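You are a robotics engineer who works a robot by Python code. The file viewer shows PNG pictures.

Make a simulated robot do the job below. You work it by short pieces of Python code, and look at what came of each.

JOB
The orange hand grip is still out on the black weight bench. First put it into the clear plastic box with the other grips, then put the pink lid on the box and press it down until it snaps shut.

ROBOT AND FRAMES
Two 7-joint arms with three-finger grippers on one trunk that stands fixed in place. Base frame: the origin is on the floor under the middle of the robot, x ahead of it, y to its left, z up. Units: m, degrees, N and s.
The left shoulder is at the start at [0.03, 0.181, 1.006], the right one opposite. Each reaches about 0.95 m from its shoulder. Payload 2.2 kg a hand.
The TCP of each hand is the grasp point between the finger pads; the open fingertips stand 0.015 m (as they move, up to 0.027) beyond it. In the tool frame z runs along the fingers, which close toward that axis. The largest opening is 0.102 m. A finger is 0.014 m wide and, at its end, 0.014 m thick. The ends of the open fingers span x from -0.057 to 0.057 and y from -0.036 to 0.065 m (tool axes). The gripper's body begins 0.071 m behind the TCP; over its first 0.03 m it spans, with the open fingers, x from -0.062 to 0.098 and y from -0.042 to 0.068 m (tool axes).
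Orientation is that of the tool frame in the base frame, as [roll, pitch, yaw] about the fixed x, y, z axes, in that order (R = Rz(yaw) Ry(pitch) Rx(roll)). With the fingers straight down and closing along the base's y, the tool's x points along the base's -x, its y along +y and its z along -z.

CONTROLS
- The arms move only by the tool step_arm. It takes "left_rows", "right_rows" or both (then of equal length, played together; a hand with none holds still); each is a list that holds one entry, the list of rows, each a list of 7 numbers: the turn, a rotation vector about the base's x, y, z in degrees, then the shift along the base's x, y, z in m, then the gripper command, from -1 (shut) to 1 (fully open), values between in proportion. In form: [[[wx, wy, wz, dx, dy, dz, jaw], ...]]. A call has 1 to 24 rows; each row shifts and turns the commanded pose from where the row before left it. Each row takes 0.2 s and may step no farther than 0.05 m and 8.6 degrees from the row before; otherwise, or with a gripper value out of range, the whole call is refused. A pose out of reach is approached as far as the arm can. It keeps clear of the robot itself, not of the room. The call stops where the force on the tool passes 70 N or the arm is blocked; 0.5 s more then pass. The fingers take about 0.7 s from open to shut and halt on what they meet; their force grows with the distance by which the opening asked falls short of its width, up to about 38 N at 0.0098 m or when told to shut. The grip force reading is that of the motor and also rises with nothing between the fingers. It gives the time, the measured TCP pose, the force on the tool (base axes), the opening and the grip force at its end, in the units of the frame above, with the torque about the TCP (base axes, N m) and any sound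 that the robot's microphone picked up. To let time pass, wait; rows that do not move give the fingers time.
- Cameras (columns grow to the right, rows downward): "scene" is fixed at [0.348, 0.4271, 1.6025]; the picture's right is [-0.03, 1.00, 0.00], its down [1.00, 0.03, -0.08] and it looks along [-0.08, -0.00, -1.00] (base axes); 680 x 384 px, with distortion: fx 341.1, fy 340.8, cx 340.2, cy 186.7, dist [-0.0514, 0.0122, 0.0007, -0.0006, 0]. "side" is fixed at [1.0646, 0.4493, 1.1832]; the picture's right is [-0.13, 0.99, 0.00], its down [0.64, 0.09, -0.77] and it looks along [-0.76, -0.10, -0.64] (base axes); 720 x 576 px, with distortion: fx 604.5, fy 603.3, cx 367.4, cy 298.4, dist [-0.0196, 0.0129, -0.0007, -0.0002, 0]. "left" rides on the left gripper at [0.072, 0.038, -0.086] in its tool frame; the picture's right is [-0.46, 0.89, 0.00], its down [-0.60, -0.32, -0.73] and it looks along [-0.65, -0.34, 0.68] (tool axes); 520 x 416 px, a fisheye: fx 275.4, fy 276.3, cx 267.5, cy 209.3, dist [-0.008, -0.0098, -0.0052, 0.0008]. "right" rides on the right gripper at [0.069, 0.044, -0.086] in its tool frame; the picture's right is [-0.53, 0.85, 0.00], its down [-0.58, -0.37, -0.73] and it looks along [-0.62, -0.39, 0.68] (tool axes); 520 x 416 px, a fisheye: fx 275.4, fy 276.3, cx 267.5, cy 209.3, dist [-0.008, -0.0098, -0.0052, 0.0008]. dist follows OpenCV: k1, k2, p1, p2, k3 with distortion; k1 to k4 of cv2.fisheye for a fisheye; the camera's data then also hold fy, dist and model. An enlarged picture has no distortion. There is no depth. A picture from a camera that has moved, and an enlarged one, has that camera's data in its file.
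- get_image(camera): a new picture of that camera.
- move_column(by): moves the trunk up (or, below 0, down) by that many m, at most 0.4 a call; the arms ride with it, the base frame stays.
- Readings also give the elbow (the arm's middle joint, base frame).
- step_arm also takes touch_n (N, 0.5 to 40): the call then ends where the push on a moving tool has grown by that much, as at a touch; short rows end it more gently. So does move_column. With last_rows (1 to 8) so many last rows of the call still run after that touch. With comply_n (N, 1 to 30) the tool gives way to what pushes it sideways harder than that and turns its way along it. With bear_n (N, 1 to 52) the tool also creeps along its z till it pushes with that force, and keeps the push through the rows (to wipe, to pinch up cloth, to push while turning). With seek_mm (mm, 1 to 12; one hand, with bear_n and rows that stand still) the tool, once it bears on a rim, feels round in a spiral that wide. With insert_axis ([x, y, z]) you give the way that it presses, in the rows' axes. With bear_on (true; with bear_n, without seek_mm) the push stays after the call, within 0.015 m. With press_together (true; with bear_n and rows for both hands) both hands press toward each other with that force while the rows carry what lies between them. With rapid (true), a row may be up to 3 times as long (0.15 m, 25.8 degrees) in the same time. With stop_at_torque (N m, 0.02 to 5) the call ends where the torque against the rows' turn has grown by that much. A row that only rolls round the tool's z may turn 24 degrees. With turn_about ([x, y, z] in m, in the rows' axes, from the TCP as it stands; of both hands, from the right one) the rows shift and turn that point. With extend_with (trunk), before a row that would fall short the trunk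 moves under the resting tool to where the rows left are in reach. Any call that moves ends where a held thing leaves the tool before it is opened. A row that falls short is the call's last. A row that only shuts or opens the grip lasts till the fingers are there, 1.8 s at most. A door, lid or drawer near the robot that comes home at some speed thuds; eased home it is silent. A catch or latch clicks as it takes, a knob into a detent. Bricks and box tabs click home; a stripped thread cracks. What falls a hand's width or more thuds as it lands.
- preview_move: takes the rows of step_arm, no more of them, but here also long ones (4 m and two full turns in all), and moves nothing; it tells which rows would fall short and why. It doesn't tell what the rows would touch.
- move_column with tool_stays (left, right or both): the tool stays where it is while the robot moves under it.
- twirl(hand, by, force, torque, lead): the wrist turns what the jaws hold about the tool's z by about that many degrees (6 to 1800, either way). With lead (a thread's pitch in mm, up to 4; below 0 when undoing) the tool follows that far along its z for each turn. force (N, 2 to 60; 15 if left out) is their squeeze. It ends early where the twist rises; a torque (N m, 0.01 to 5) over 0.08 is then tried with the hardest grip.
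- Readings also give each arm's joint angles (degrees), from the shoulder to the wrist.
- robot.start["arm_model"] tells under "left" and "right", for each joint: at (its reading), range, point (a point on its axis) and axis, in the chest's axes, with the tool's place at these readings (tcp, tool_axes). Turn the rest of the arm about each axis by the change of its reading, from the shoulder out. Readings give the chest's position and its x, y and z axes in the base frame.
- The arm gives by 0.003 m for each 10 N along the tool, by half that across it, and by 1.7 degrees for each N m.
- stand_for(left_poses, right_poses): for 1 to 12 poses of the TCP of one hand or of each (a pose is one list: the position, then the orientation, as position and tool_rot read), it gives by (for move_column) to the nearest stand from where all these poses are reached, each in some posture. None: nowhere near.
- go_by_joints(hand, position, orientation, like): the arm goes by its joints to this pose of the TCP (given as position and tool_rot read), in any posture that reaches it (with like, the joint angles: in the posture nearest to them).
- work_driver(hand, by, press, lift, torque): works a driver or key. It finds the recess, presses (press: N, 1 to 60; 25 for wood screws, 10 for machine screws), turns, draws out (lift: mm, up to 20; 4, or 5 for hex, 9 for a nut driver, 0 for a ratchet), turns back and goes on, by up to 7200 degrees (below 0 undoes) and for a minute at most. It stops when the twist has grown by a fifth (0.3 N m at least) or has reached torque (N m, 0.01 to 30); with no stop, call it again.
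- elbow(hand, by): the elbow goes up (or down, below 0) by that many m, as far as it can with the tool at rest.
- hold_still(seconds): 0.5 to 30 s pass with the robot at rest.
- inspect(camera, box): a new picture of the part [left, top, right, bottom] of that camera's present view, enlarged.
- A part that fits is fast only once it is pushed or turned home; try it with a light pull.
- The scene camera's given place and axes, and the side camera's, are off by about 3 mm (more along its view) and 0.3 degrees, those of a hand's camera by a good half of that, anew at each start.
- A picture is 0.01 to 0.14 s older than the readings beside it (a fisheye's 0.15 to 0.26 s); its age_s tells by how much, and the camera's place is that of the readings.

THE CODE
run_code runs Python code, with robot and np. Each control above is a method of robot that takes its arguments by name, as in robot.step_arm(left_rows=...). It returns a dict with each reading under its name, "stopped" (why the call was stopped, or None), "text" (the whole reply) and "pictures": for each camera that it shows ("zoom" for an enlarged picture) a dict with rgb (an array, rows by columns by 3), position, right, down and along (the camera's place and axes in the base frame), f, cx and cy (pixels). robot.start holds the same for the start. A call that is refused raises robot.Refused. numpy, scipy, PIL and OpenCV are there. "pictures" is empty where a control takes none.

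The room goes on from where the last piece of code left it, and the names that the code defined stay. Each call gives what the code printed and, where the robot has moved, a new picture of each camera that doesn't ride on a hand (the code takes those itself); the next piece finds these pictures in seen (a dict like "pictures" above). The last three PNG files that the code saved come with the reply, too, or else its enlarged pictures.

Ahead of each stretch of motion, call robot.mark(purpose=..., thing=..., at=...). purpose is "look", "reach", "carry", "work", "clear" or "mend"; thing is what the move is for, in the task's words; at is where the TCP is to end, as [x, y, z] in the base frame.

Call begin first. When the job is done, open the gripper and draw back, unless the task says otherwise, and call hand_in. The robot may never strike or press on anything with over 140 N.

Request:
begin()

```text
The code runs in /workdir/runs/start0.
clock: 0.0
left_position: [0.0403, 0.6097, 0.8294]
left_tool_rot: [-179.9, -0.1, -180.0]
left_force: [-0.1, 0.7, 0.3]
left_torque: [-0.03, -0.01, 0.0]
left_opening: 0.1001
left_gripper_force: 0.1
left_joint angles: [88.8, -0.5, 13.0, 112.1, -0.6, 35.3, -88.4]
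left_elbow: [0.0298, 0.3771, 1.3197]
right_position: [0.4924, 0.0535, 0.7966]
right_tool_rot: [-179.9, 0.0, 179.9]
right_force: [-0.4, -0.5, 0.6]
right_torque: [0.02, 0.03, 0.01]
right_opening: 0.0997
right_gripper_force: 0.0
right_joint angles: [-26.2, 44.7, 7.5, 97.0, -26.7, 43.1, 47.7]
right_elbow: [0.2981, -0.13, 1.2587]
trunk travel left (down, up): [-0.09, 0.45]
chest position: [0.0026, 0.0018, 1.0053]
chest axes: [[1.0, 0.0, -0.0019], [0.0, 1.0, -0.002], [0.0019, 0.002, 1.0]]
at 0 s; pictures: scene, side
```

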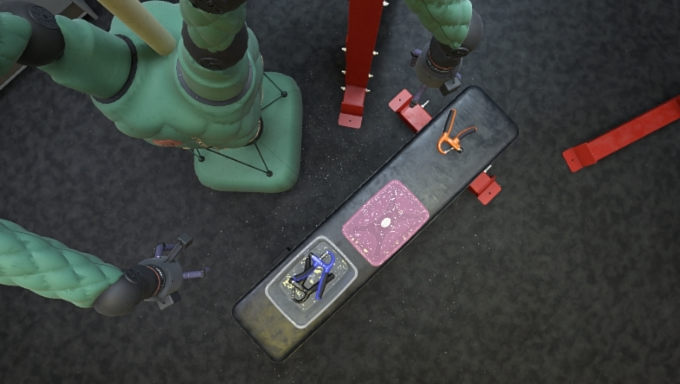

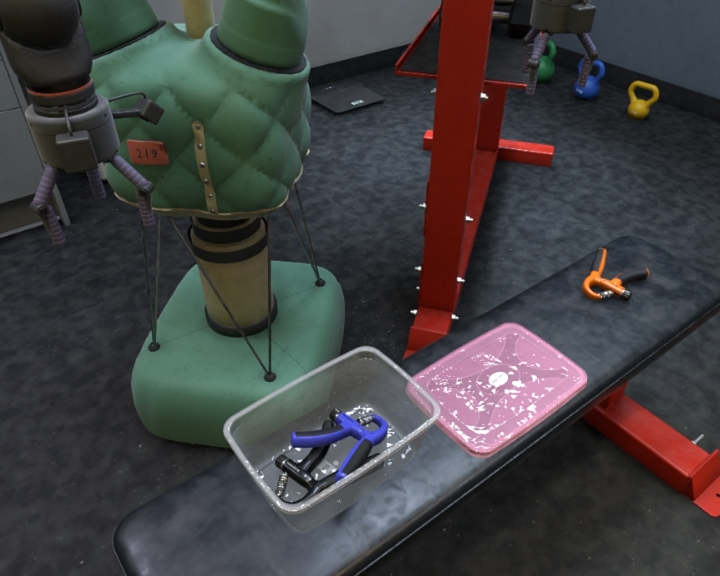

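```python
print(robot.start.keys())
for k,v in robot.start.items():
    if k not in ('pictures','text'): print(k, v)
for c,p in robot.start['pictures'].items():
    print(c, {k:(v if k!='rgb' else v.shape) for k,v in p.items()})
z1=robot.inspect(camera='scene', box=[420,95,500,170])
z2=robot.inspect(camera='side', box=[560,225,680,325])
for z in (z1,z2):
    print({k:(v if k!='rgb' else v.shape) for k,v in z['pictures']['zoom'].items()})
```

```text
dict_keys(['stopped', 'text', 'clock', 'left_position', 'left_tool_rot', 'left_force', 'left_torque', 'left_opening', 'left_gripper_force', 'left_joint angles', 'left_elbow', 'right_position', 'right_tool_rot', 'right_force', 'right_torque', 'right_opening', 'right_gripper_force', 'right_joint angles', 'right_elbow', 'trunk travel left (down, up)', 'chest position', 'chest axes', 'pictures', 'arm_model'])
stopped None
clock 0.0
left_position [0.0403, 0.6097, 0.8294]
left_tool_rot [-179.9, -0.1, -180.0]
left_force [-0.1, 0.7, 0.3]
left_torque [-0.03, -0.01, 0.0]
left_opening 0.1001
left_gripper_force 0.1
left_joint angles [88.8, -0.5, 13.0, 112.1, -0.6, 35.3, -88.4]
left_elbow [0.0298, 0.3771, 1.3197]
right_position [0.4924, 0.0535, 0.7966]
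right_tool_rot [-179.9, 0.0, 179.9]
right_force [-0.4, -0.5, 0.6]
right_torque [0.02, 0.03, 0.01]
right_opening 0.0997
right_gripper_force 0.0
right_joint angles [-26.2, 44.7, 7.5, 97.0, -26.7, 43.1, 47.7]
right_elbow [0.2981, -0.13, 1.2587]
trunk travel left (down, up) [-0.09, 0.45]
chest position [0.0026, 0.0018, 1.0053]
chest axes [[1.0, 0.0, -0.0019], [0.0, 1.0, -0.002], [0.0019, 0.002, 1.0]]
arm_model {'left': {'at': [88.81, -0.48, 13.0, 112.09, -0.62, 35.28, -88.37], 'range': [[-129.0, 129.0], [-84.0, 118.0], [-26.0, 95.0], [2.0, 147.0], [-164.0, 164.0], [-115.0, 115.0], [-172.0, 172.0]], 'point': [[0.0283, 0.1221, -0.1557], [0.028, 0.1792, 0.0018], [0.0277, 0.2416, 0.1783], [0.029, 0.3741, 0.3158], [0.0315, 0.4692, 0.2478], [0.0359, 0.6054, 0.0564], [0.0361, 0.6057, -0.0136]], 'axis': [[-0.0018, 0.341, 0.9401], [-0.9998, 0.0196, -0.009], [-0.9998, 0.0196, -0.009], [-0.9998, 0.0196, -0.009], [-0.0187, -0.5798, 0.8146], [-0.9996, 0.0284, -0.0028], [-0.0028, -0.0031, 1.0]], 'slides': [False, False, False, False, False, False, False], 'tcp': [0.0365, 0.6062, -0.1721], 'tool_axes': [[-1.0, 0.0, -0.0028], [0.0, 1.0, 0.0031], [0.0028, 0.0031, -1.0]]}, 'right': {'at': [-26.17, 44.67, 7.47, 96.98, -26.7, 43.15, 47.73], 'range': [[-129.0, 129.0], [-84.0, 118.0], [-26.0, 95.0], [2.0, 147.0], [-164.0, 164.0], [-115.0, 115.0], [-172.0, 172.0]], 'point': [[0.0283, -0.1255, -0.1562], [0.028, -0.1833, 0.001], [0.1459, -0.1747, 0.1462], [0.2993, -0.1331, 0.2522], [0.3796, -0.0701, 0.1952], [0.4882, 0.0493, 0.0244], [0.4884, 0.0495, -0.0456]], 'axis': [[0.0018, 0.3448, -0.9387], [-0.4416, 0.8425, 0.3086], [-0.4416, 0.8425, 0.3086], [-0.4416, 0.8425, 0.3086], [0.462, 0.5084, -0.7267], [-0.7401, 0.6725, -0.0001], [0.0029, 0.0031, -1.0]], 'slides': [False, False, False, False, False,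 False, False], 'tcp': [0.4889, 0.05, -0.2041], 'tool_axes': [[-1.0, -0.0001, -0.0029], [-0.0001, 1.0, 0.0031], [0.0029, 0.0031, -1.0]]}}
scene {'position': array([0.348 , 0.4271, 1.6025]), 'right': array([-0.0318,  0.9995,  0.    ]), 'down': array([ 0.9964,  0.0317, -0.0787]), 'along': array([-0.0787, -0.0025, -0.9969]), 'f': 341.1, 'cx': 340.2, 'cy': 186.7, 'fy': 340.8, 'dist': array([-0.0514,  0.0122,  0.0007, -0.0006,  0.    ]), 'model': 'radial', 'age_s': 0.037, 'rgb': (384, 680, 3)}
right {'position': array([0.4234, 0.0976, 0.8833]), 'right': array([ 0.535 ,  0.8448, -0.0021]), 'down': array([ 0.5777, -0.3641,  0.7305]), 'along': array([ 0.6164, -0.3922, -0.6828]), 'f': 275.4, 'cx': 267.5, 'cy': 209.3, 'fy': 276.3, 'dist': array([-0.008 , -0.0098, -0.0052,  0.0008]), 'model': 'fisheye', 'age_s': 0.201, 'rgb': (416, 520, 3)}
left {'position': array([-0.0335,  0.6474,  0.9156]), 'right': array([ 0.4644,  0.8857, -0.0022]), 'down': array([ 0.6057, -0.3157,  0.7303]), 'along': array([ 0.6461, -0.3405, -0.6831]), 'f': 275.4, 'cx': 267.5, 'cy': 209.3, 'fy': 276.3, 'dist': array([-0.008 , -0.0098, -0.0052,  0.0008]), 'model': 'fisheye', 'age_s': 0.233, 'rgb': (416, 520, 3)}
side {'position': array([1.0646, 0.4493, 1.1832]), 'right': array([-0.1337,  0.991 ,  0.    ]), 'down': array([ 0.6378,  0.086 , -0.7653]), 'along': array([-0.7585, -0.1023, -0.6436]), 'f': 604.5, 'cx': 367.4, 'cy': 298.4, 'fy': 603.3, 'dist': array([-0.0196,  0.0129, -0.0007, -0.0002,  0.    ]), 'model': 'radial', 'age_s': 0.019, 'rgb': (576, 720, 3)}
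{'position': array([0.348 , 0.4271, 1.6025]), 'right': array([-0.0318,  0.9995,  0.    ]), 'down': array([ 0.9964,  0.0317, -0.0787]), 'along': array([-0.0787, -0.0025, -0.9969]), 'f': 1715.5, 'cx': -269.9, 'cy': 469.2, 'age_s': 0.037, 'rgb': (385, 680, 3)}
{'position': array([1.0646, 0.4493, 1.1832]), 'right': array([-0.1337,  0.991 ,  0.    ]), 'down': array([ 0.6378,  0.086 , -0.7653]), 'along': array([-0.7585, -0.1023, -0.6436]), 'f': 3474.2, 'cx': -1097.1, 'cy': 423.9, 'age_s': 0.019, 'rgb': (579, 720, 3)}
at 0 s; pictures: 002_zoom.png, 003_zoom.png
```

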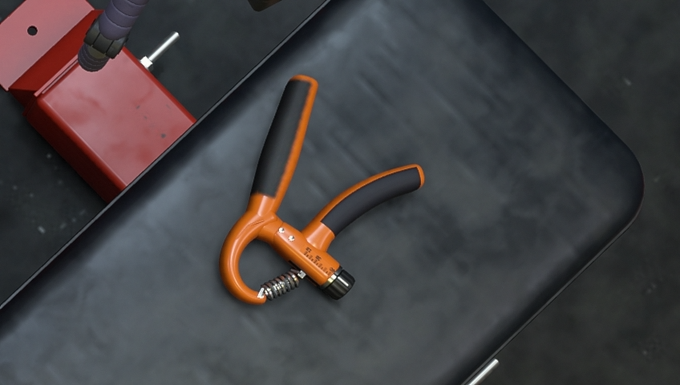

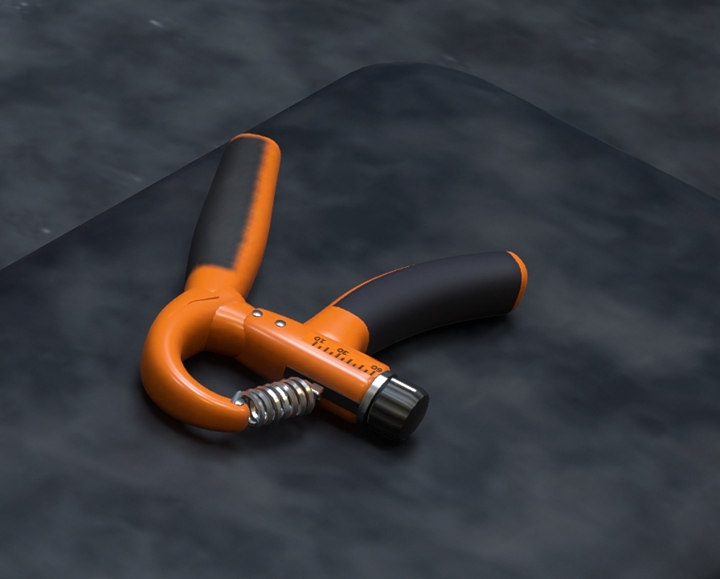

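```python
from PIL import Image
Z={}
Z['g_scene']=z1['pictures']['zoom'];Z['g_side']=z2['pictures']['zoom']
Z['l_scene']=robot.inspect(camera='scene', box=[330,172,442,274])['pictures']['zoom']
Z['l_side']=robot.inspect(camera='side', box=[400,310,600,470])['pictures']['zoom']
```

```text
at 0 s; pictures: 004_zoom.png, 005_zoom.png
```

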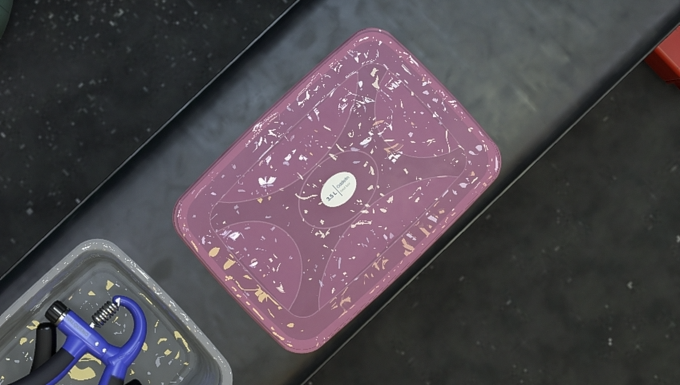

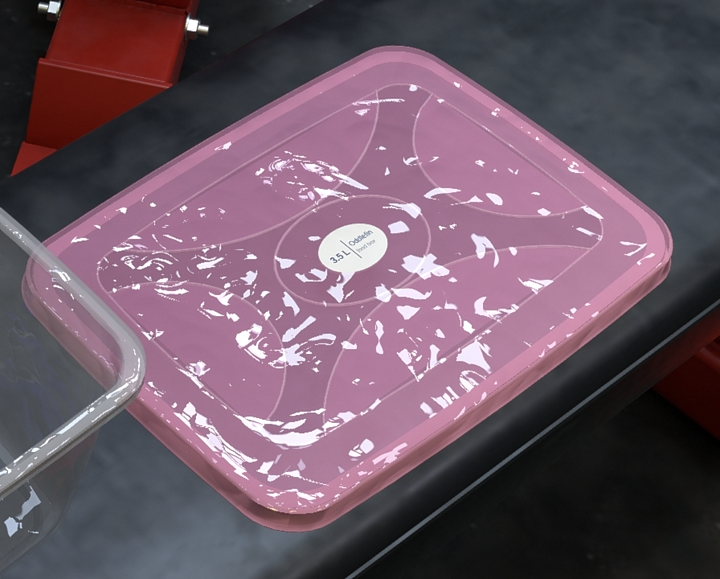

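```python
Z['b_scene']=robot.inspect(camera='scene', box=[255,228,367,336])['pictures']['zoom']
Z['b_side']=robot.inspect(camera='side', box=[210,335,455,540])['pictures']['zoom']
```

```text
at 0 s; pictures: 006_zoom.png, 007_zoom.png
```

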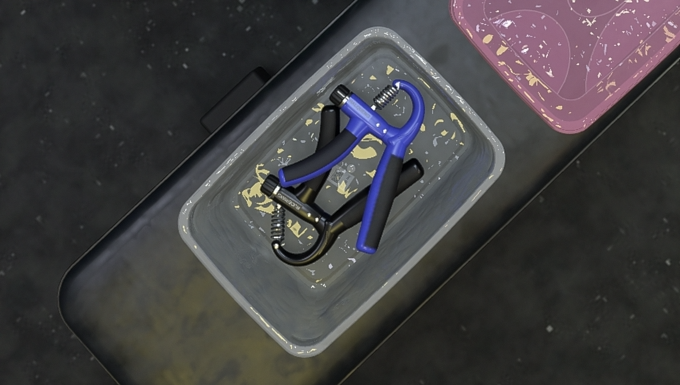

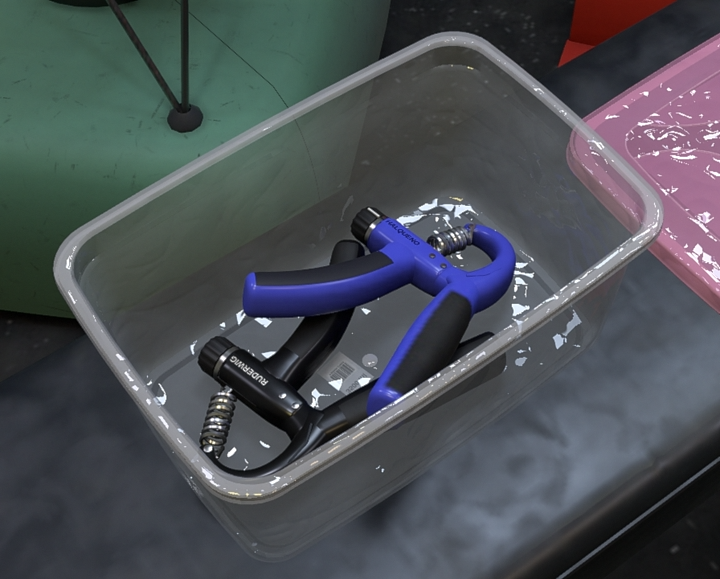

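```python
import cv2
def ray(p,u,v):
    if 'dist' in p and p.get('dist') is not None:
        K=np.array([[p['f'],0,p['cx']],[0,p.get('fy',p['f']),p['cy']],[0,0,1.]])
        pt=np.array([[[u,v]]],float)
        if p.get('model')=='fisheye':
            x,y=cv2.fisheye.undistortPoints(pt,K,np.array(p['dist'],float).reshape(4,1))[0,0]
        else:
            x,y=cv2.undistortPoints(pt,K,np.array(p['dist'],float))[0,0]
    else:
        x=(u-p['cx'])/p['f'];y=(v-p['cy'])/p.get('fy',p['f'])
    d=x*np.array(p['right'])+y*np.array(p['down'])+np.array(p['along'])
    return np.array(p['position'],float),d/np.linalg.norm(d)
def proj(p,P):
    P=np.atleast_2d(np.array(P,float))-np.array(p['position'])
    C=np.stack([P@p['right'],P@p['down'],P@p['along']],1)
    K=np.array([[p['f'],0,p['cx']],[0,p.get('fy',p['f']),p['cy']],[0,0,1.]])
    if 'dist' in p and p.get('dist') is not None:
        if p.get('model')=='fisheye':
            return cv2.fisheye.projectPoints(C.reshape(-1,1,3),np.zeros(3),np.zeros(3),K,np.array(p['dist'],float).reshape(4,1))[0].reshape(-1,2)
        return cv2.projectPoints(C,np.zeros(3),np.zeros(3),K,np.array(p['dist'],float))[0].reshape(-1,2)
    return (C/C[:,2:])@K.T[:,:2]
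def tri(*obs):
    A=np.zeros((3,3));b=np.zeros(3);R=[]
    for p,u,v in obs:
        o,d=ray(p,u,v);M=np.eye(3)-np.outer(d,d);A+=M;b+=M@o;R.append((o,d))
    X=np.linalg.solve(A,b)
    return X,[float(np.linalg.norm(np.cross(X-o,d))) for o,d in R]
def onz(p,u,v,z):
    o,d=ray(p,u,v);return o+d*(z-o[2])/d[2]
np.set_printoptions(precision=4,suppress=True)
print('rivet1',tri((Z['g_scene'],281,232),(Z['g_side'],257,313)))
print('rivet2',tri((Z['g_scene'],291,239),(Z['g_side'],281,323)))
print('spring',tri((Z['g_scene'],282,284),(Z['g_side'],278,400)))
print('label',tri((Z['l_scene'],338,190),(Z['l_side'],352,248)))
print('blue rivet',tri((Z['b_scene'],385,134),(Z['b_side'],443,266)))
for a,b in [((378,30),(456,36)),((502,160),(660,215)),((304,354),(240,495)),((182,225),(60,265))]:
    print('rim',tri((Z['b_scene'],*a),(Z['b_side'],*b)))
for c in ('left','right'):
    Image.fromarray(robot.start['pictures'][c]['rgb']).resize((1040,832)).save(c+'.png')
```

```text
rivet1 (array([0.0835, 0.7871, 0.4533]), [0.005829124158006989, 0.005829124158006938])
rivet2 (array([0.0881, 0.7941, 0.4533]), [0.0056590537103832755, 0.005659053710383336])
spring (array([0.1171, 0.7912, 0.4429]), [0.005907758887869485, 0.005907758887869497])
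label (array([0.3733, 0.5764, 0.4496]), [0.005217265250604283, 0.005217265250604083])
blue rivet (array([0.5215, 0.3732, 0.4717]), [0.005021257529905375, 0.005021257529905517])
rim (array([0.4211, 0.3666, 0.5395]), [0.005183766083049559, 0.005183766083049744])
rim (array([0.5297, 0.4798, 0.5403]), [0.004316465125933102, 0.004316465125933209])
rim (array([0.7007, 0.3133, 0.5392]), [0.0046078111467170065, 0.0046078111467171])
rim (array([0.5958, 0.2022, 0.5381]), [0.004868536047522412, 0.004868536047522364])
at 0 s; pictures: left.png, right.png
```

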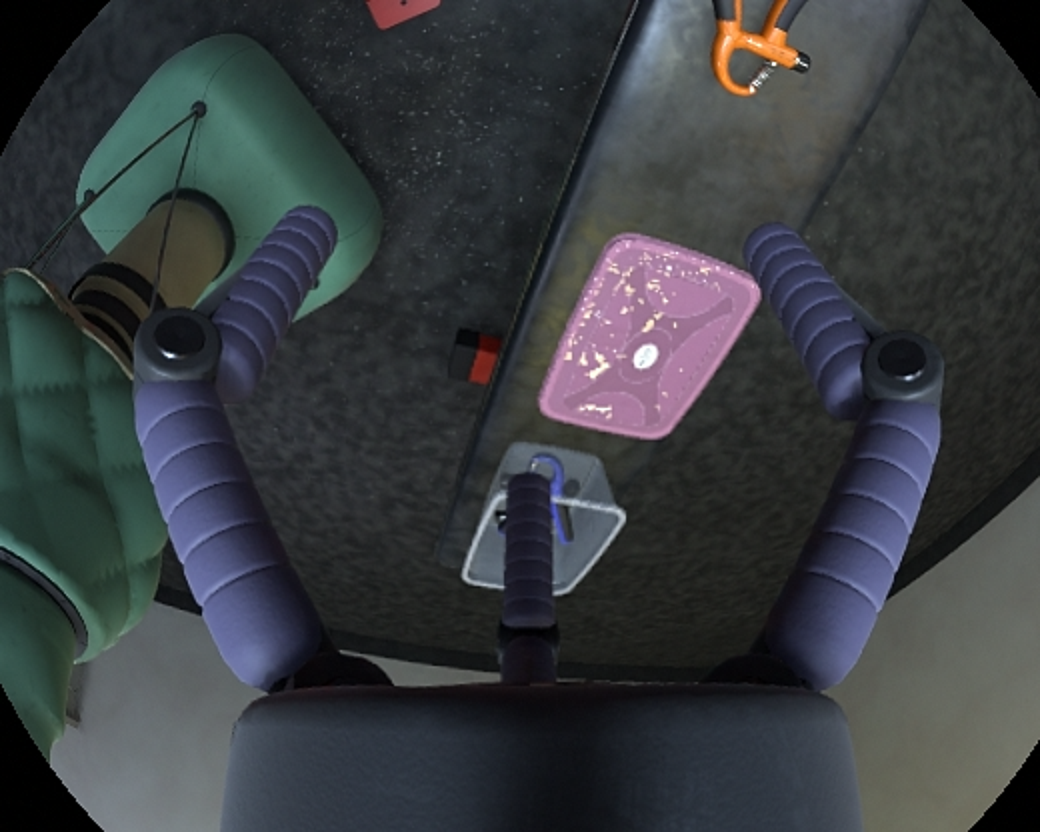

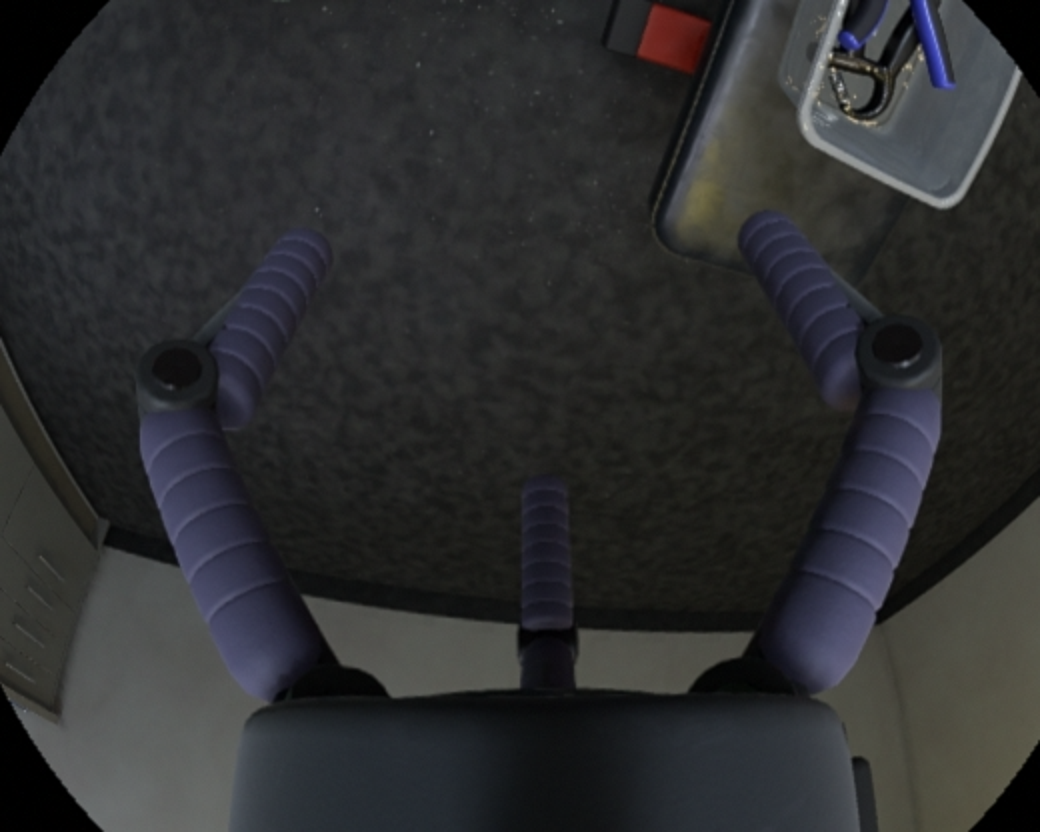

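```python
Z['g_left']=robot.inspect(camera='left', box=[340,0,420,60])['pictures']['zoom']
Z['l_left']=robot.inspect(camera='left', box=[260,110,390,225])['pictures']['zoom']
Z['b_right']=robot.inspect(camera='right', box=[385,0,515,110])['pictures']['zoom']
for k in ('g_left','l_left','b_right'):
    print({k:(v if k!='rgb' else v.shape) for k,v in Z[k].items()})
```

```text
{'position': array([-0.0335,  0.6474,  0.9156]), 'right': array([ 0.4644,  0.8857, -0.0022]), 'down': array([ 0.6057, -0.3157,  0.7303]), 'along': array([ 0.6461, -0.3405, -0.6831]), 'f': 972.5, 'cx': -293.8, 'cy': 1117.6, 'age_s': 0.233, 'rgb': (520, 520, 3)}
{'position': array([-0.0335,  0.6474,  0.9156]), 'right': array([ 0.4644,  0.8857, -0.0022]), 'down': array([ 0.6057, -0.3157,  0.7303]), 'along': array([ 0.6461, -0.3405, -0.6831]), 'f': 978.7, 'cx': 27.7, 'cy': 428.8, 'age_s': 0.233, 'rgb': (520, 520, 3)}
{'position': array([0.4234, 0.0976, 0.8833]), 'right': array([ 0.535 ,  0.8448, -0.0021]), 'down': array([ 0.5777, -0.3641,  0.7305]), 'along': array([ 0.6164, -0.3922, -0.6828]), 'f': 298.7, 'cx': -120.8, 'cy': 640.4, 'age_s': 0.201, 'rgb': (520, 520, 3)}
at 0 s; pictures: 008_zoom.png, 009_zoom.png, 010_zoom.png
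```

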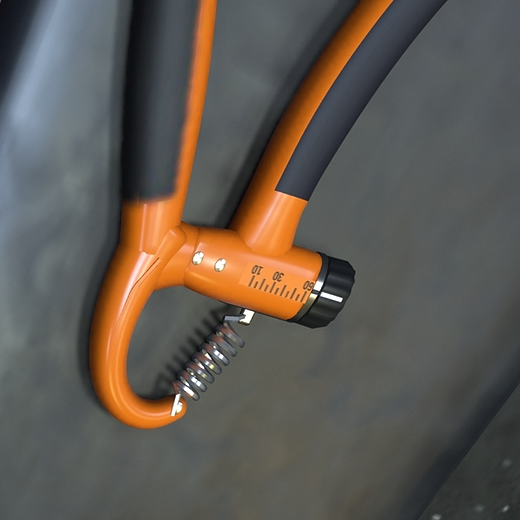

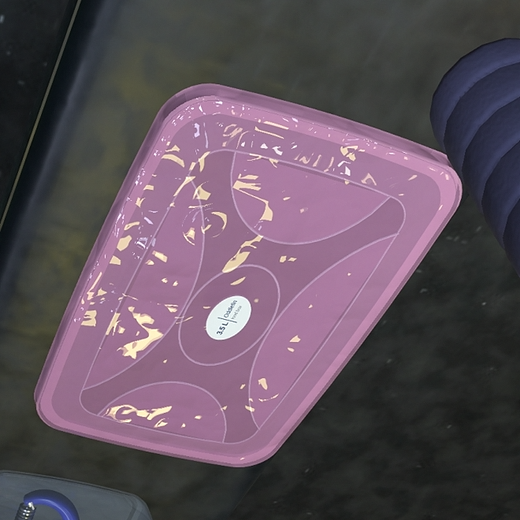

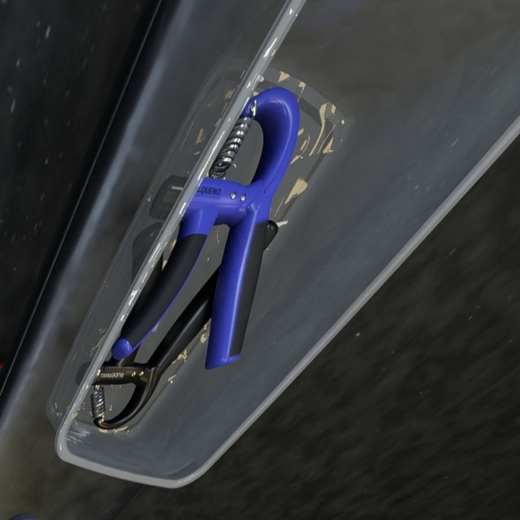

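```python
P0=robot.start['pictures']
def zoom_at(cam,P,half,pic=None):
    pic=pic or robot.get_image(camera=cam)['pictures'][cam]
    u,v=proj(pic,P)[0]
    H,W=pic['rgb'].shape[:2]
    box=[int(max(0,u-half)),int(max(0,v-half)),int(min(W,u+half)),int(min(H,v+half))]
    return robot.inspect(camera=cam,box=box)['pictures']['zoom']
def crop(p,P,half=60,scale=4):
    u,v=proj(p,P)[0];u=int(round(u));v=int(round(v))
    im=Image.fromarray(p['rgb']).crop((u-half,v-half,u+half,v+half)).resize((2*half*scale,)*2,Image.BICUBIC)
    return im,(u-half,v-half)
def sheet(ims,name):
    W=sum(i.size[0] for i in ims);H=max(i.size[1] for i in ims)
    S=Image.new('RGB',(W,H));x=0
    for i in ims:S.paste(i,(x,0));x+=i.size[0]
    S.save(name)
B=[0.5215,0.3732,0.4717]
ims=[]
for c in ('scene','side','right'):
    Z['blue_'+c]=zoom_at(c,B,25,P0[c]); im,o=crop(Z['blue_'+c],B,60,4);ims.append(im);print(c,o,Z['blue_'+c]['f'])
sheet(ims,'a.png')
L=[0.3733,0.5764,0.4496]
ims=[]
for c in ('scene','side','left'):
    Z['lab_'+c]=zoom_at(c,L,25,P0[c]); im,o=crop(Z['lab_'+c],L,120,2);ims.append(im);print(c,o,Z['lab_'+c]['f'])
sheet(ims,'b.png')
G=[0.086,0.79,0.4533]
ims=[]
for c in ('scene','side','left'):
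    Z['or_'+c]=zoom_at(c,G,25,P0[c]); im,o=crop(Z['or_'+c],G,80,3);ims.append(im);print(c,o,Z['or_'+c]['f'])
sheet(ims,'c.png')
```

```text
scene (281, 132) 2602.8
side (306, 239) 6960.1
right (264, -1) 913.9
scene (222, 76) 2616.4
side (244, 179) 6948.6
left (135, 147) 1939.8
scene (259, 117) 2585.0
side (282, 219) 6960.1
left (157, 189) 1354.2
at 0 s; pictures: a.png, b.png, c.png
```

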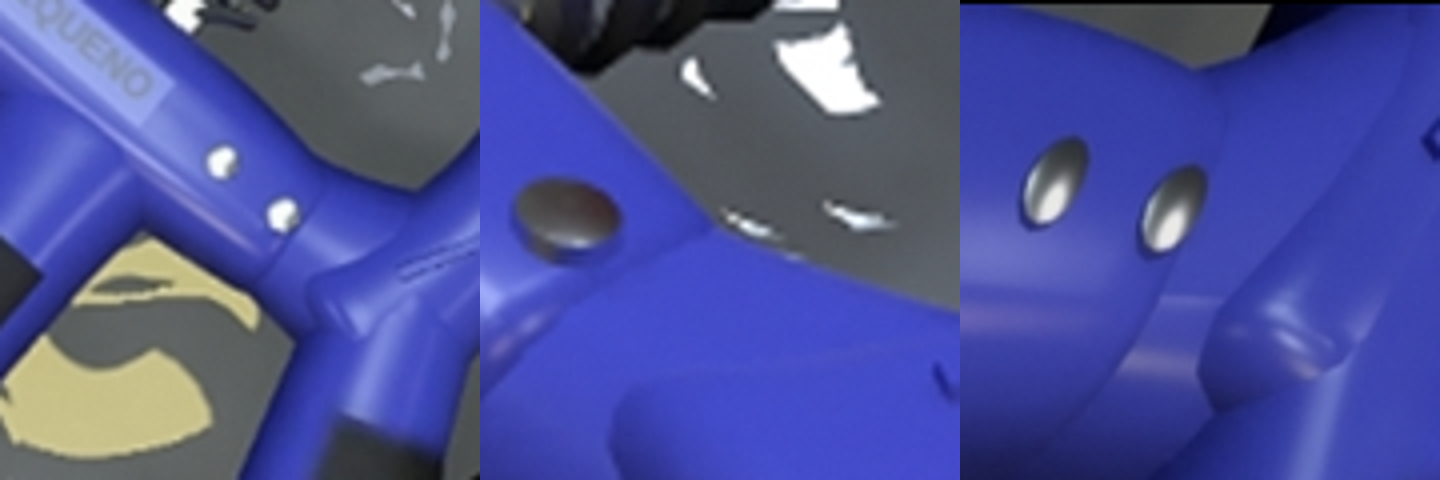

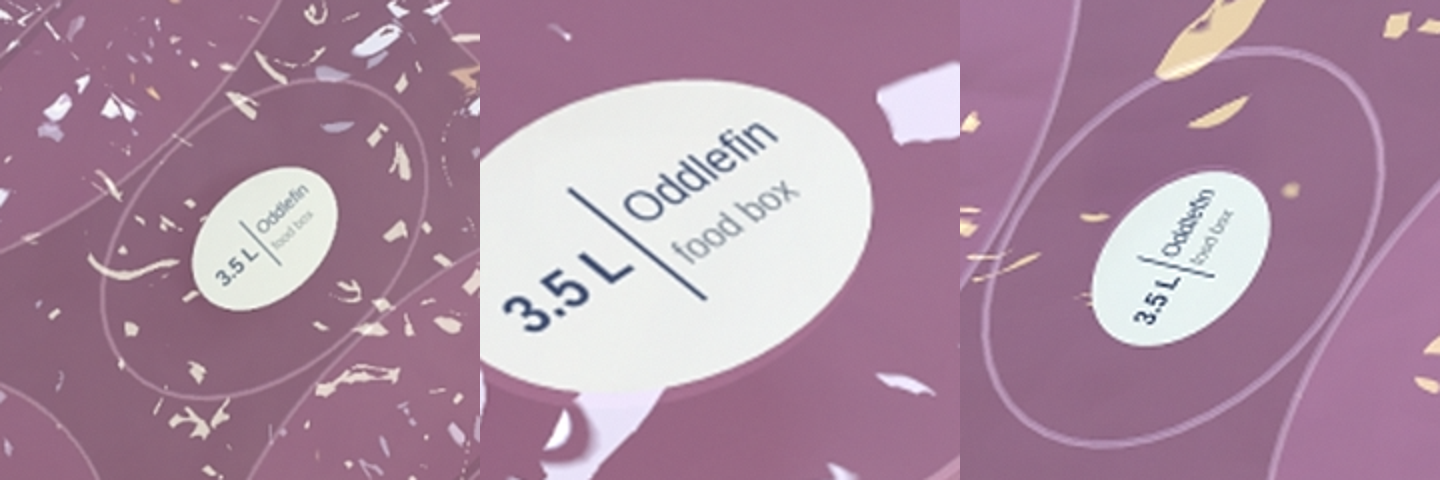

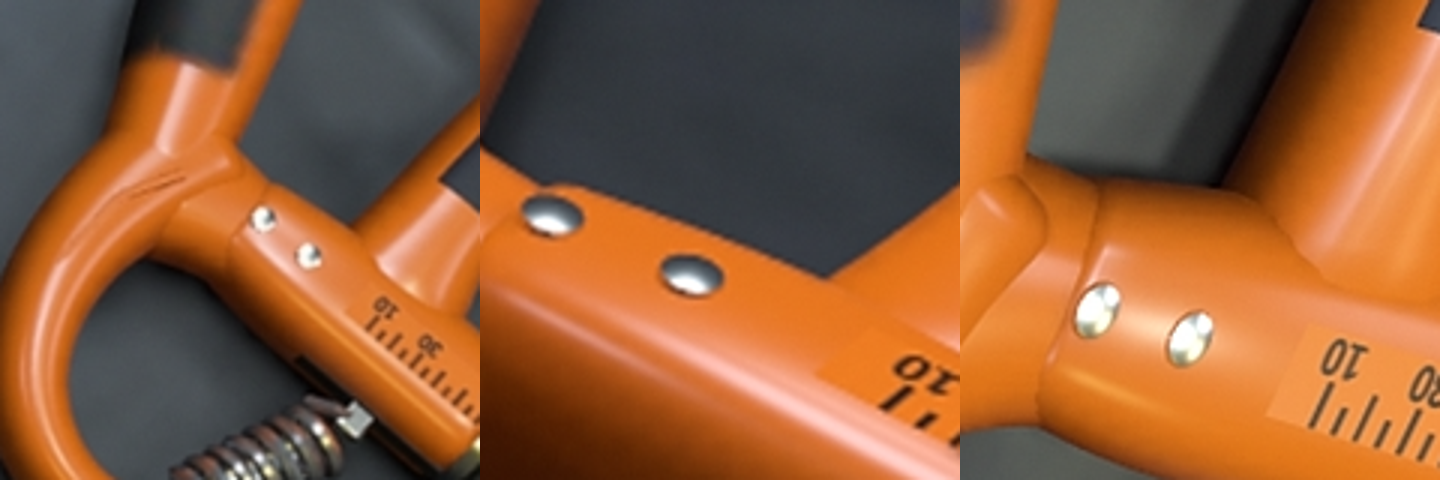

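```python
from scipy.optimize import least_squares
from scipy.spatial.transform import Rotation as Rot
OBS=[] # (name, cam, pic, u, v)
def add(name,cam,pic,o,s,i,u,v): OBS.append((name,cam,pic,o[0]+(u-480*i+0.5)/s-0.5,o[1]+(v+0.5)/s-0.5))
add('b1','scene',Z['blue_scene'],(281,132),4,0,284,215);add('b1','side',Z['blue_side'],(306,239),4,1,568,213);add('b1','right',Z['blue_right'],(264,-1),4,2,1175,209)
add('b2','scene',Z['blue_scene'],(281,132),4,0,223,162);add('b2','right',Z['blue_right'],(264,-1),4,2,1057,181)
add('l1','scene',Z['lab_scene'],(222,76),2,0,241,221);add('l1','side',Z['lab_side'],(244,179),2,1,571,188);add('l1','left',Z['lab_left'],(135,147),2,2,1139,256)
add('l2','scene',Z['lab_scene'],(222,76),2,0,280,265);add('l2','side',Z['lab_side'],(244,179),2,1,704,299);add('l2','left',Z['lab_left'],(135,147),2,2,1214,276)
add('o1','scene',Z['or_scene'],(259,117),3,0,263,218);add('o1','side',Z['or_side'],(282,219),3,1,553,215);add('o1','left',Z['or_left'],(157,189),3,2,1098,309)
add('o2','scene',Z['or_scene'],(259,117),3,0,309,256);add('o2','side',Z['or_side'],(282,219),3,1,692,275);add('o2','left',Z['or_left'],(157,189),3,2,1190,338)
CAMS=['scene','side','left','right']
COR={c:np.zeros(6) for c in CAMS}
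def cor(p,cam,c=None):
    c=COR[cam] if c is None else c
    R=np.stack([p['right'],p['down'],p['along']],1)
    U,_,Vt=np.linalg.svd(R);R=U@Vt
    R2=R@Rot.from_rotvec(c[3:]).as_matrix()
    q=dict(p);q['position']=np.array(p['position'])+R@c[:3];q['right'],q['down'],q['along']=R2.T
    return q
def bundle(known={}):
    names=sorted({o[0] for o in OBS})
    X0=[known[n][0] if n in known else tri(*[(o[2],o[3],o[4]) for o in OBS if o[0]==n])[0] for n in names]
    sig={'scene':[.003,.003,.005]+[np.radians(.3)]*3,'left':[.0017,.0017,.003]+[np.radians(.17)]*3};sig['side']=sig['scene'];sig['right']=sig['left']
    def res(x):
        r=[]
        for i,c in enumerate(CAMS): r+=list(x[6*i:6*i+6]/sig[c])
        X=x[24:].reshape(-1,3)
        for n,c,p,u,v in OBS:
            q=cor(p,c,x[6*CAMS.index(c):][:6]);o,d=ray(q,u,v)
            r+=list(np.cross(X[names.index(n)]-o,d)/0.0004)
        for n in known: r+=list((X[names.index(n)]-known[n][0])/known[n][1])
        return np.array(r)
    s=least_squares(res,np.concatenate([np.zeros(24),np.ravel(X0)]),x_scale=0.003)
    C=np.linalg.inv(s.jac.T@s.jac);sd=np.sqrt(np.diag(C))
    for i,c in enumerate(CAMS): COR[c]=s.x[6*i:6*i+6];print(c,COR[c][:3],np.degrees(COR[c][3:]))
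    for i,n in enumerate(names): print(n,s.x[24+3*i:][:3],sd[24+3*i:][:3])
    print('cost',s.cost, 'max obs res',np.abs(s.fun[24:]).max())
    return {n:s.x[24+3*i:][:3] for i,n in enumerate(names)}
PT=bundle()
```

```text
scene [-0.0012  0.0001  0.0033] [-0.0847 -0.3299 -0.037 ]
side [0.0008 0.0001 0.0005] [ 0.0109  0.0872 -0.069 ]
left [ 0.0003  0.0002 -0.0022] [0.0062 0.0126 0.0396]
right [-0.0001  0.0002  0.0012] [-0.0291 -0.024  -0.0002]
b1 [0.5199 0.3706 0.471 ] [0.0021 0.0019 0.0028]
b2 [0.5145 0.3639 0.4713] [0.0021 0.0019 0.003 ]
l1 [0.3706 0.5681 0.4514] [0.002  0.002  0.0031]
l2 [0.3799 0.5771 0.4514] [0.002  0.002  0.0031]
o1 [0.0854 0.783  0.4548] [0.002  0.0028 0.0046]
o2 [0.091  0.7896 0.4555] [0.002  0.0028 0.0046]
cost 1.7162970185276076 max obs res 0.3297934922433937
at 0 s; pictures: none, as the robot has not moved
```

```python
Z['le1']=robot.inspect(camera='side', box=[455,420,525,476])['pictures']['zoom']
Z['le2']=robot.inspect(camera='side', box=[545,350,615,406])['pictures']['zoom']
Z['le3']=robot.inspect(camera='left', box=[292,108,342,148])['pictures']['zoom']
```

```text
at 0 s; pictures: 020_zoom.png, 021_zoom.png, 022_zoom.png
```

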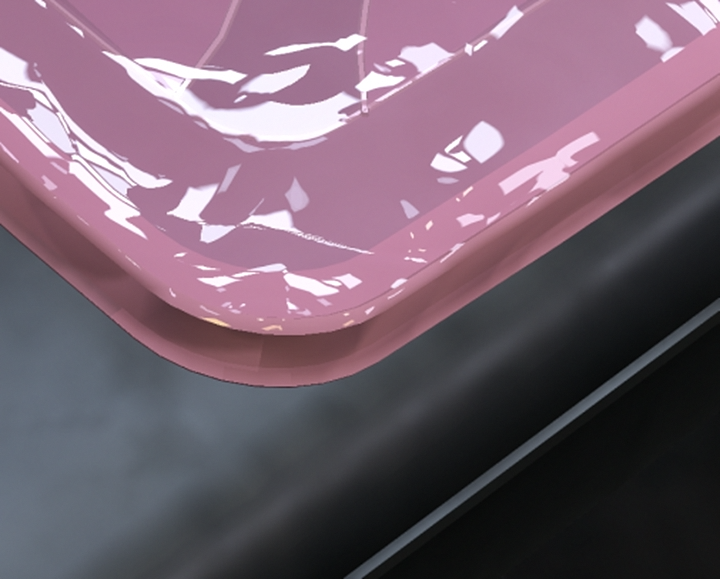

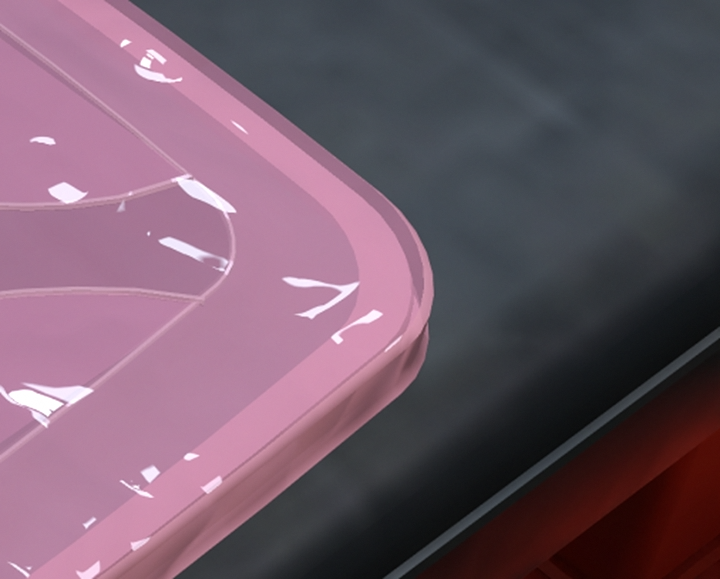

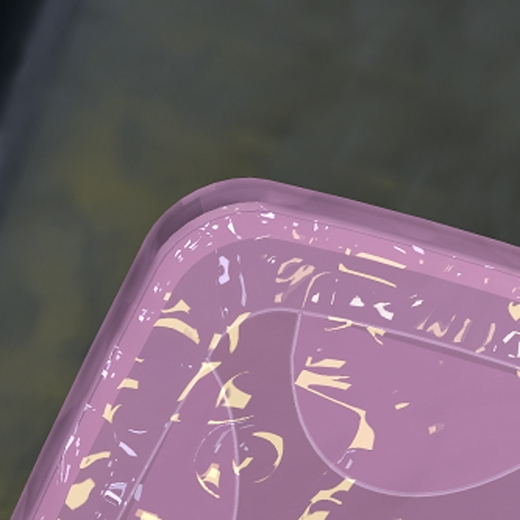

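```python
from PIL import ImageDraw
def ortho(p,cen,z,ang,half=(0.15,0.15),res=0.0005,grid=0.02):
    a=np.radians(ang);e1=np.array([np.cos(a),np.sin(a),0]);e2=np.array([-np.sin(a),np.cos(a),0])
    us=np.arange(-half[0],half[0],res);vs=np.arange(half[1],-half[1],-res)
    U,V=np.meshgrid(us,vs)
    P=np.array([cen[0],cen[1],z])+U[...,None]*e1+V[...,None]*e2
    m=proj(p,P.reshape(-1,3)).reshape(*U.shape,2).astype(np.float32)
    im=Image.fromarray(cv2.remap(p['rgb'],m[...,0],m[...,1],cv2.INTER_CUBIC))
    if grid:
        d=ImageDraw.Draw(im,'RGBA')
        for k in range(-20,21):
            x=(k*grid+half[0])/res;y=(half[1]-k*grid)/res
            col=(0,255,0,150 if k==0 else 50)
            d.line([x,0,x,im.size[1]],fill=col);d.line([0,y,im.size[0],y],fill=col)
            d.text((x+1,0),'%d'%round(k*grid*1000),fill=(255,255,0));d.text((0,y),'%d'%round(k*grid*1000),fill=(255,255,0))
    return im
def rrect(cx,cy,ang,a,b,r,z,n=12):
    pts=[]
    for i,(sx,sy) in enumerate([(1,1),(-1,1),(-1,-1),(1,-1)]):
        for t in np.linspace(0,np.pi/2,n)+i*np.pi/2:
            pts.append([sx*(a-r)+r*np.cos(t),sy*(b-r)+r*np.sin(t)])
    pts=np.array(pts);t=np.radians(ang)
    R=np.array([[np.cos(t),-np.sin(t)],[np.sin(t),np.cos(t)]])
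    q=pts@R.T+[cx,cy]
    return np.c_[q,np.full(len(q),z)]
def sdf(P,cx,cy,ang,a,b,r):
    t=np.radians(ang);R=np.array([[np.cos(t),-np.sin(t)],[np.sin(t),np.cos(t)]])
    q=np.abs((P[:,:2]-[cx,cy])@R)-[a-r,b-r]
    return np.linalg.norm(np.maximum(q,0),axis=1)+np.minimum(q.max(1),0)-r
def onz_many(p,uv,z):
    d=((uv[:,0]-p['cx'])/p['f'])[:,None]*p['right']+((uv[:,1]-p['cy'])/p['f'])[:,None]*p['down']+p['along']
    return p['position']+d*((z-p['position'][2])/d[:,2])[:,None]
def pink_contour(p):
    im=p['rgb'].astype(int);m=((im[...,0]-im[...,1])>18).astype(np.uint8)&((im[...,2]-im[...,1])>0)&(im[...,2]>0.5*im[...,0])
    m=cv2.morphologyEx(m.astype(np.uint8),cv2.MORPH_CLOSE,np.ones((7,7),np.uint8))
    cs,_=cv2.findContours(m,cv2.RETR_EXTERNAL,cv2.CHAIN_APPROX_NONE)
    return max(cs,key=cv2.contourArea)[:,0].astype(float)
views=[(cor(Z['l_'+c],c),pink_contour(Z['l_'+c])) for c in ('scene','side','left')]
def res(x):
    r=[]
    for p,c in views:
        r.append(np.min([sdf(onz_many(p,c[::4],z),*x[:6]) for z in np.linspace(x[6],x[7],5)],0))
    return np.concatenate(r)
s=least_squares(res,[0.373,0.574,-45,0.125,0.09,0.02,0.437,0.451],loss='cauchy',f_scale=0.0005,x_scale=[.001,.001,1,.001,.001,.001,.001,.001])
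LID=s.x;print(LID,np.median(np.abs(s.fun)))
sheet([ortho(cor(Z['l_'+c],c),LID[:2],LID[6],LID[2],(0.16,0.18)) for c in ('scene','side')],'a.png')
sheet([ortho(cor(Z['b_'+c],c),[0.56,0.338],0.54,-44,(0.15,0.15)) for c in ('scene','side','right')],'b.png')
```

```text
[  0.3741   0.5733 -44.9962   0.1337   0.0931   0.0351   0.4351   0.4466] 0.0005910103633810226
at 0 s; pictures: a.png, b.png
```

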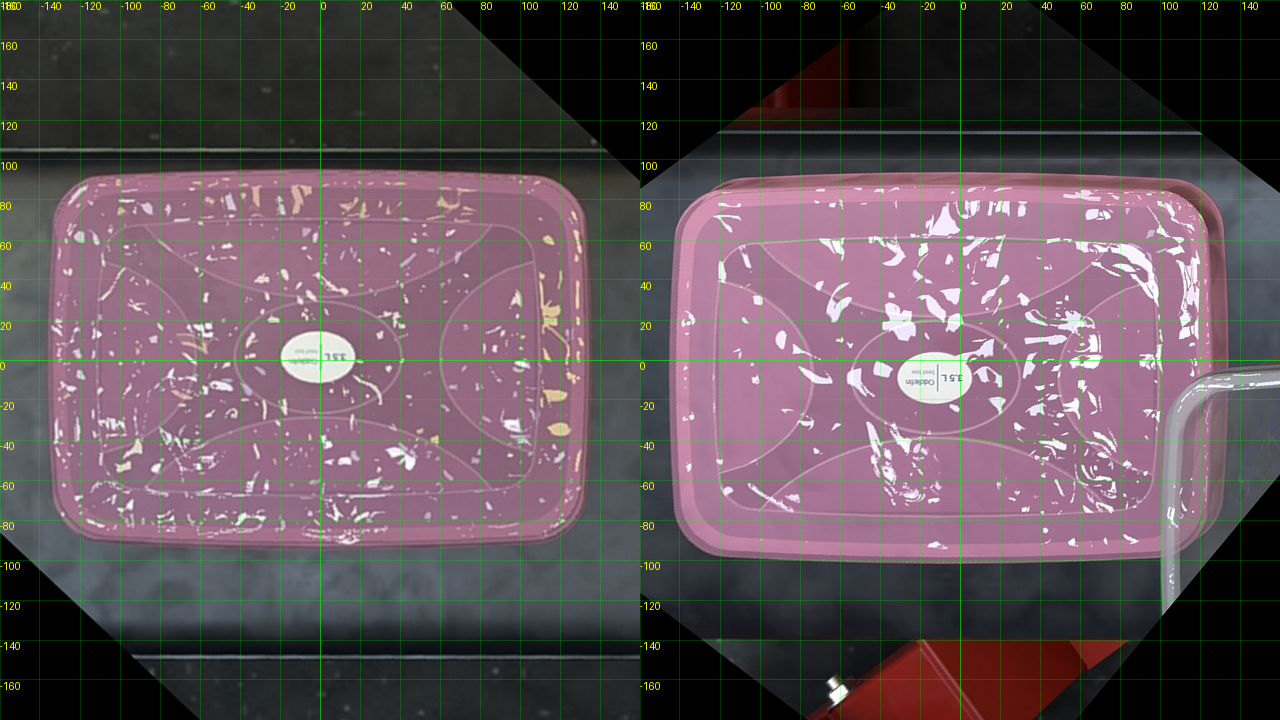

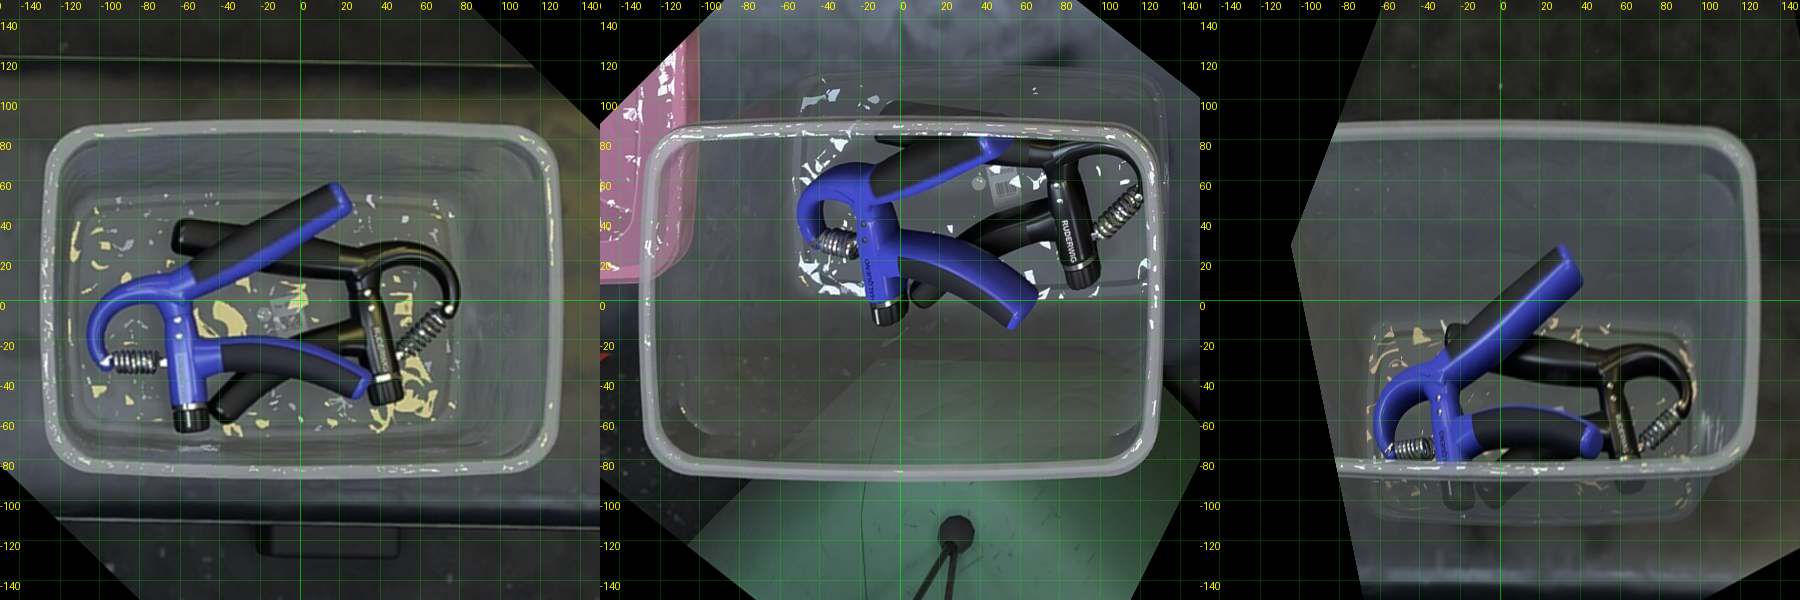

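```python
Z['hr_side']=robot.inspect(camera='side', box=[0,70,200,260])['pictures']['zoom']
Z['hl_side']=robot.inspect(camera='side', box=[500,0,630,104])['pictures']['zoom']
Z['hr_scene']=robot.inspect(camera='scene', box=[110,225,220,320])['pictures']['zoom']
```

```text
at 0 s; pictures: 023_zoom.png, 024_zoom.png, 025_zoom.png
```

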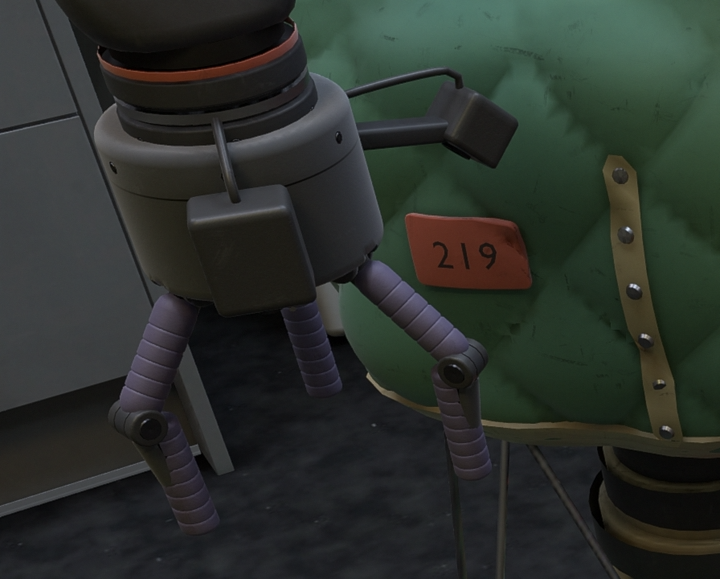

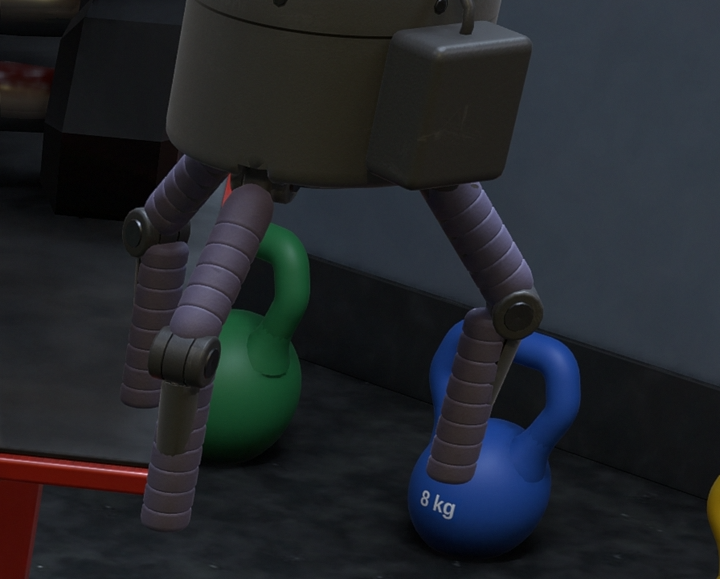

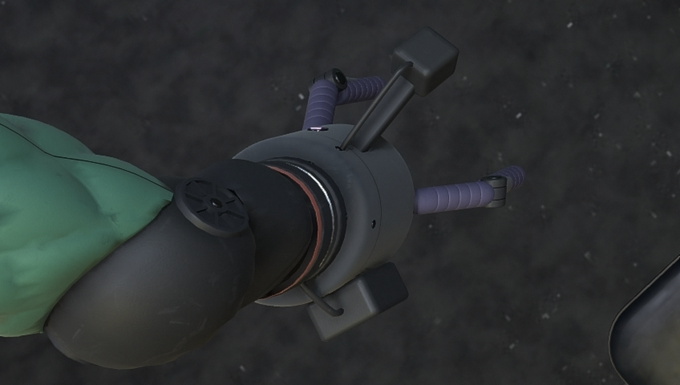

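```python
def RPY(r): return Rot.from_euler('xyz',r,degrees=True).as_matrix()
def toRPY(R): return Rot.from_matrix(R).as_euler('xyz',degrees=True)
FA=np.radians([90,210,330])
def tips(pos,R,op=0.1,zt=0.015):
    r=op/2+0.007
    return np.array([np.array(pos)+R@[r*np.cos(a),r*np.sin(a),zt] for a in FA])
def overlay(p,curves,scale=1,col=(0,255,0)):
    im=Image.fromarray(p['rgb']);im=im.resize((im.size[0]*scale,im.size[1]*scale),Image.BICUBIC);d=ImageDraw.Draw(im)
    for c in curves:
        uv=(proj(p,c)+0.5)*scale-0.5
        d.line([tuple(x) for x in uv],fill=col)
    return im
def circ(c,R,r,n=24):
    t=np.linspace(0,2*np.pi,n);return np.array(c)+r*(np.outer(np.cos(t),R[:,0])+np.outer(np.sin(t),R[:,1]))
def fcurves(st,h,zt=0.015):
    R=RPY(st[h+'_tool_rot']);cs=[]
    for t in tips(st[h+'_position'],R,st[h+'_opening'],zt): cs+=[circ(t,R,0.007),circ(t-0.03*R[:,2],R,0.007)]
    return cs
st=robot.start
sheet([overlay(cor(Z['hr_side'],'side'),fcurves(st,'right')),overlay(cor(Z['hl_side'],'side'),fcurves(st,'left'))],'a.png')
sheet([overlay(cor(Z['hr_scene'],'scene'),fcurves(st,'right'),2)],'b.png')
sheet([overlay(cor(P0[h],h),fcurves(st,h),2) for h in ('left','right')],'c.png')
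```

```text
at 0 s; pictures: a.png, b.png
```

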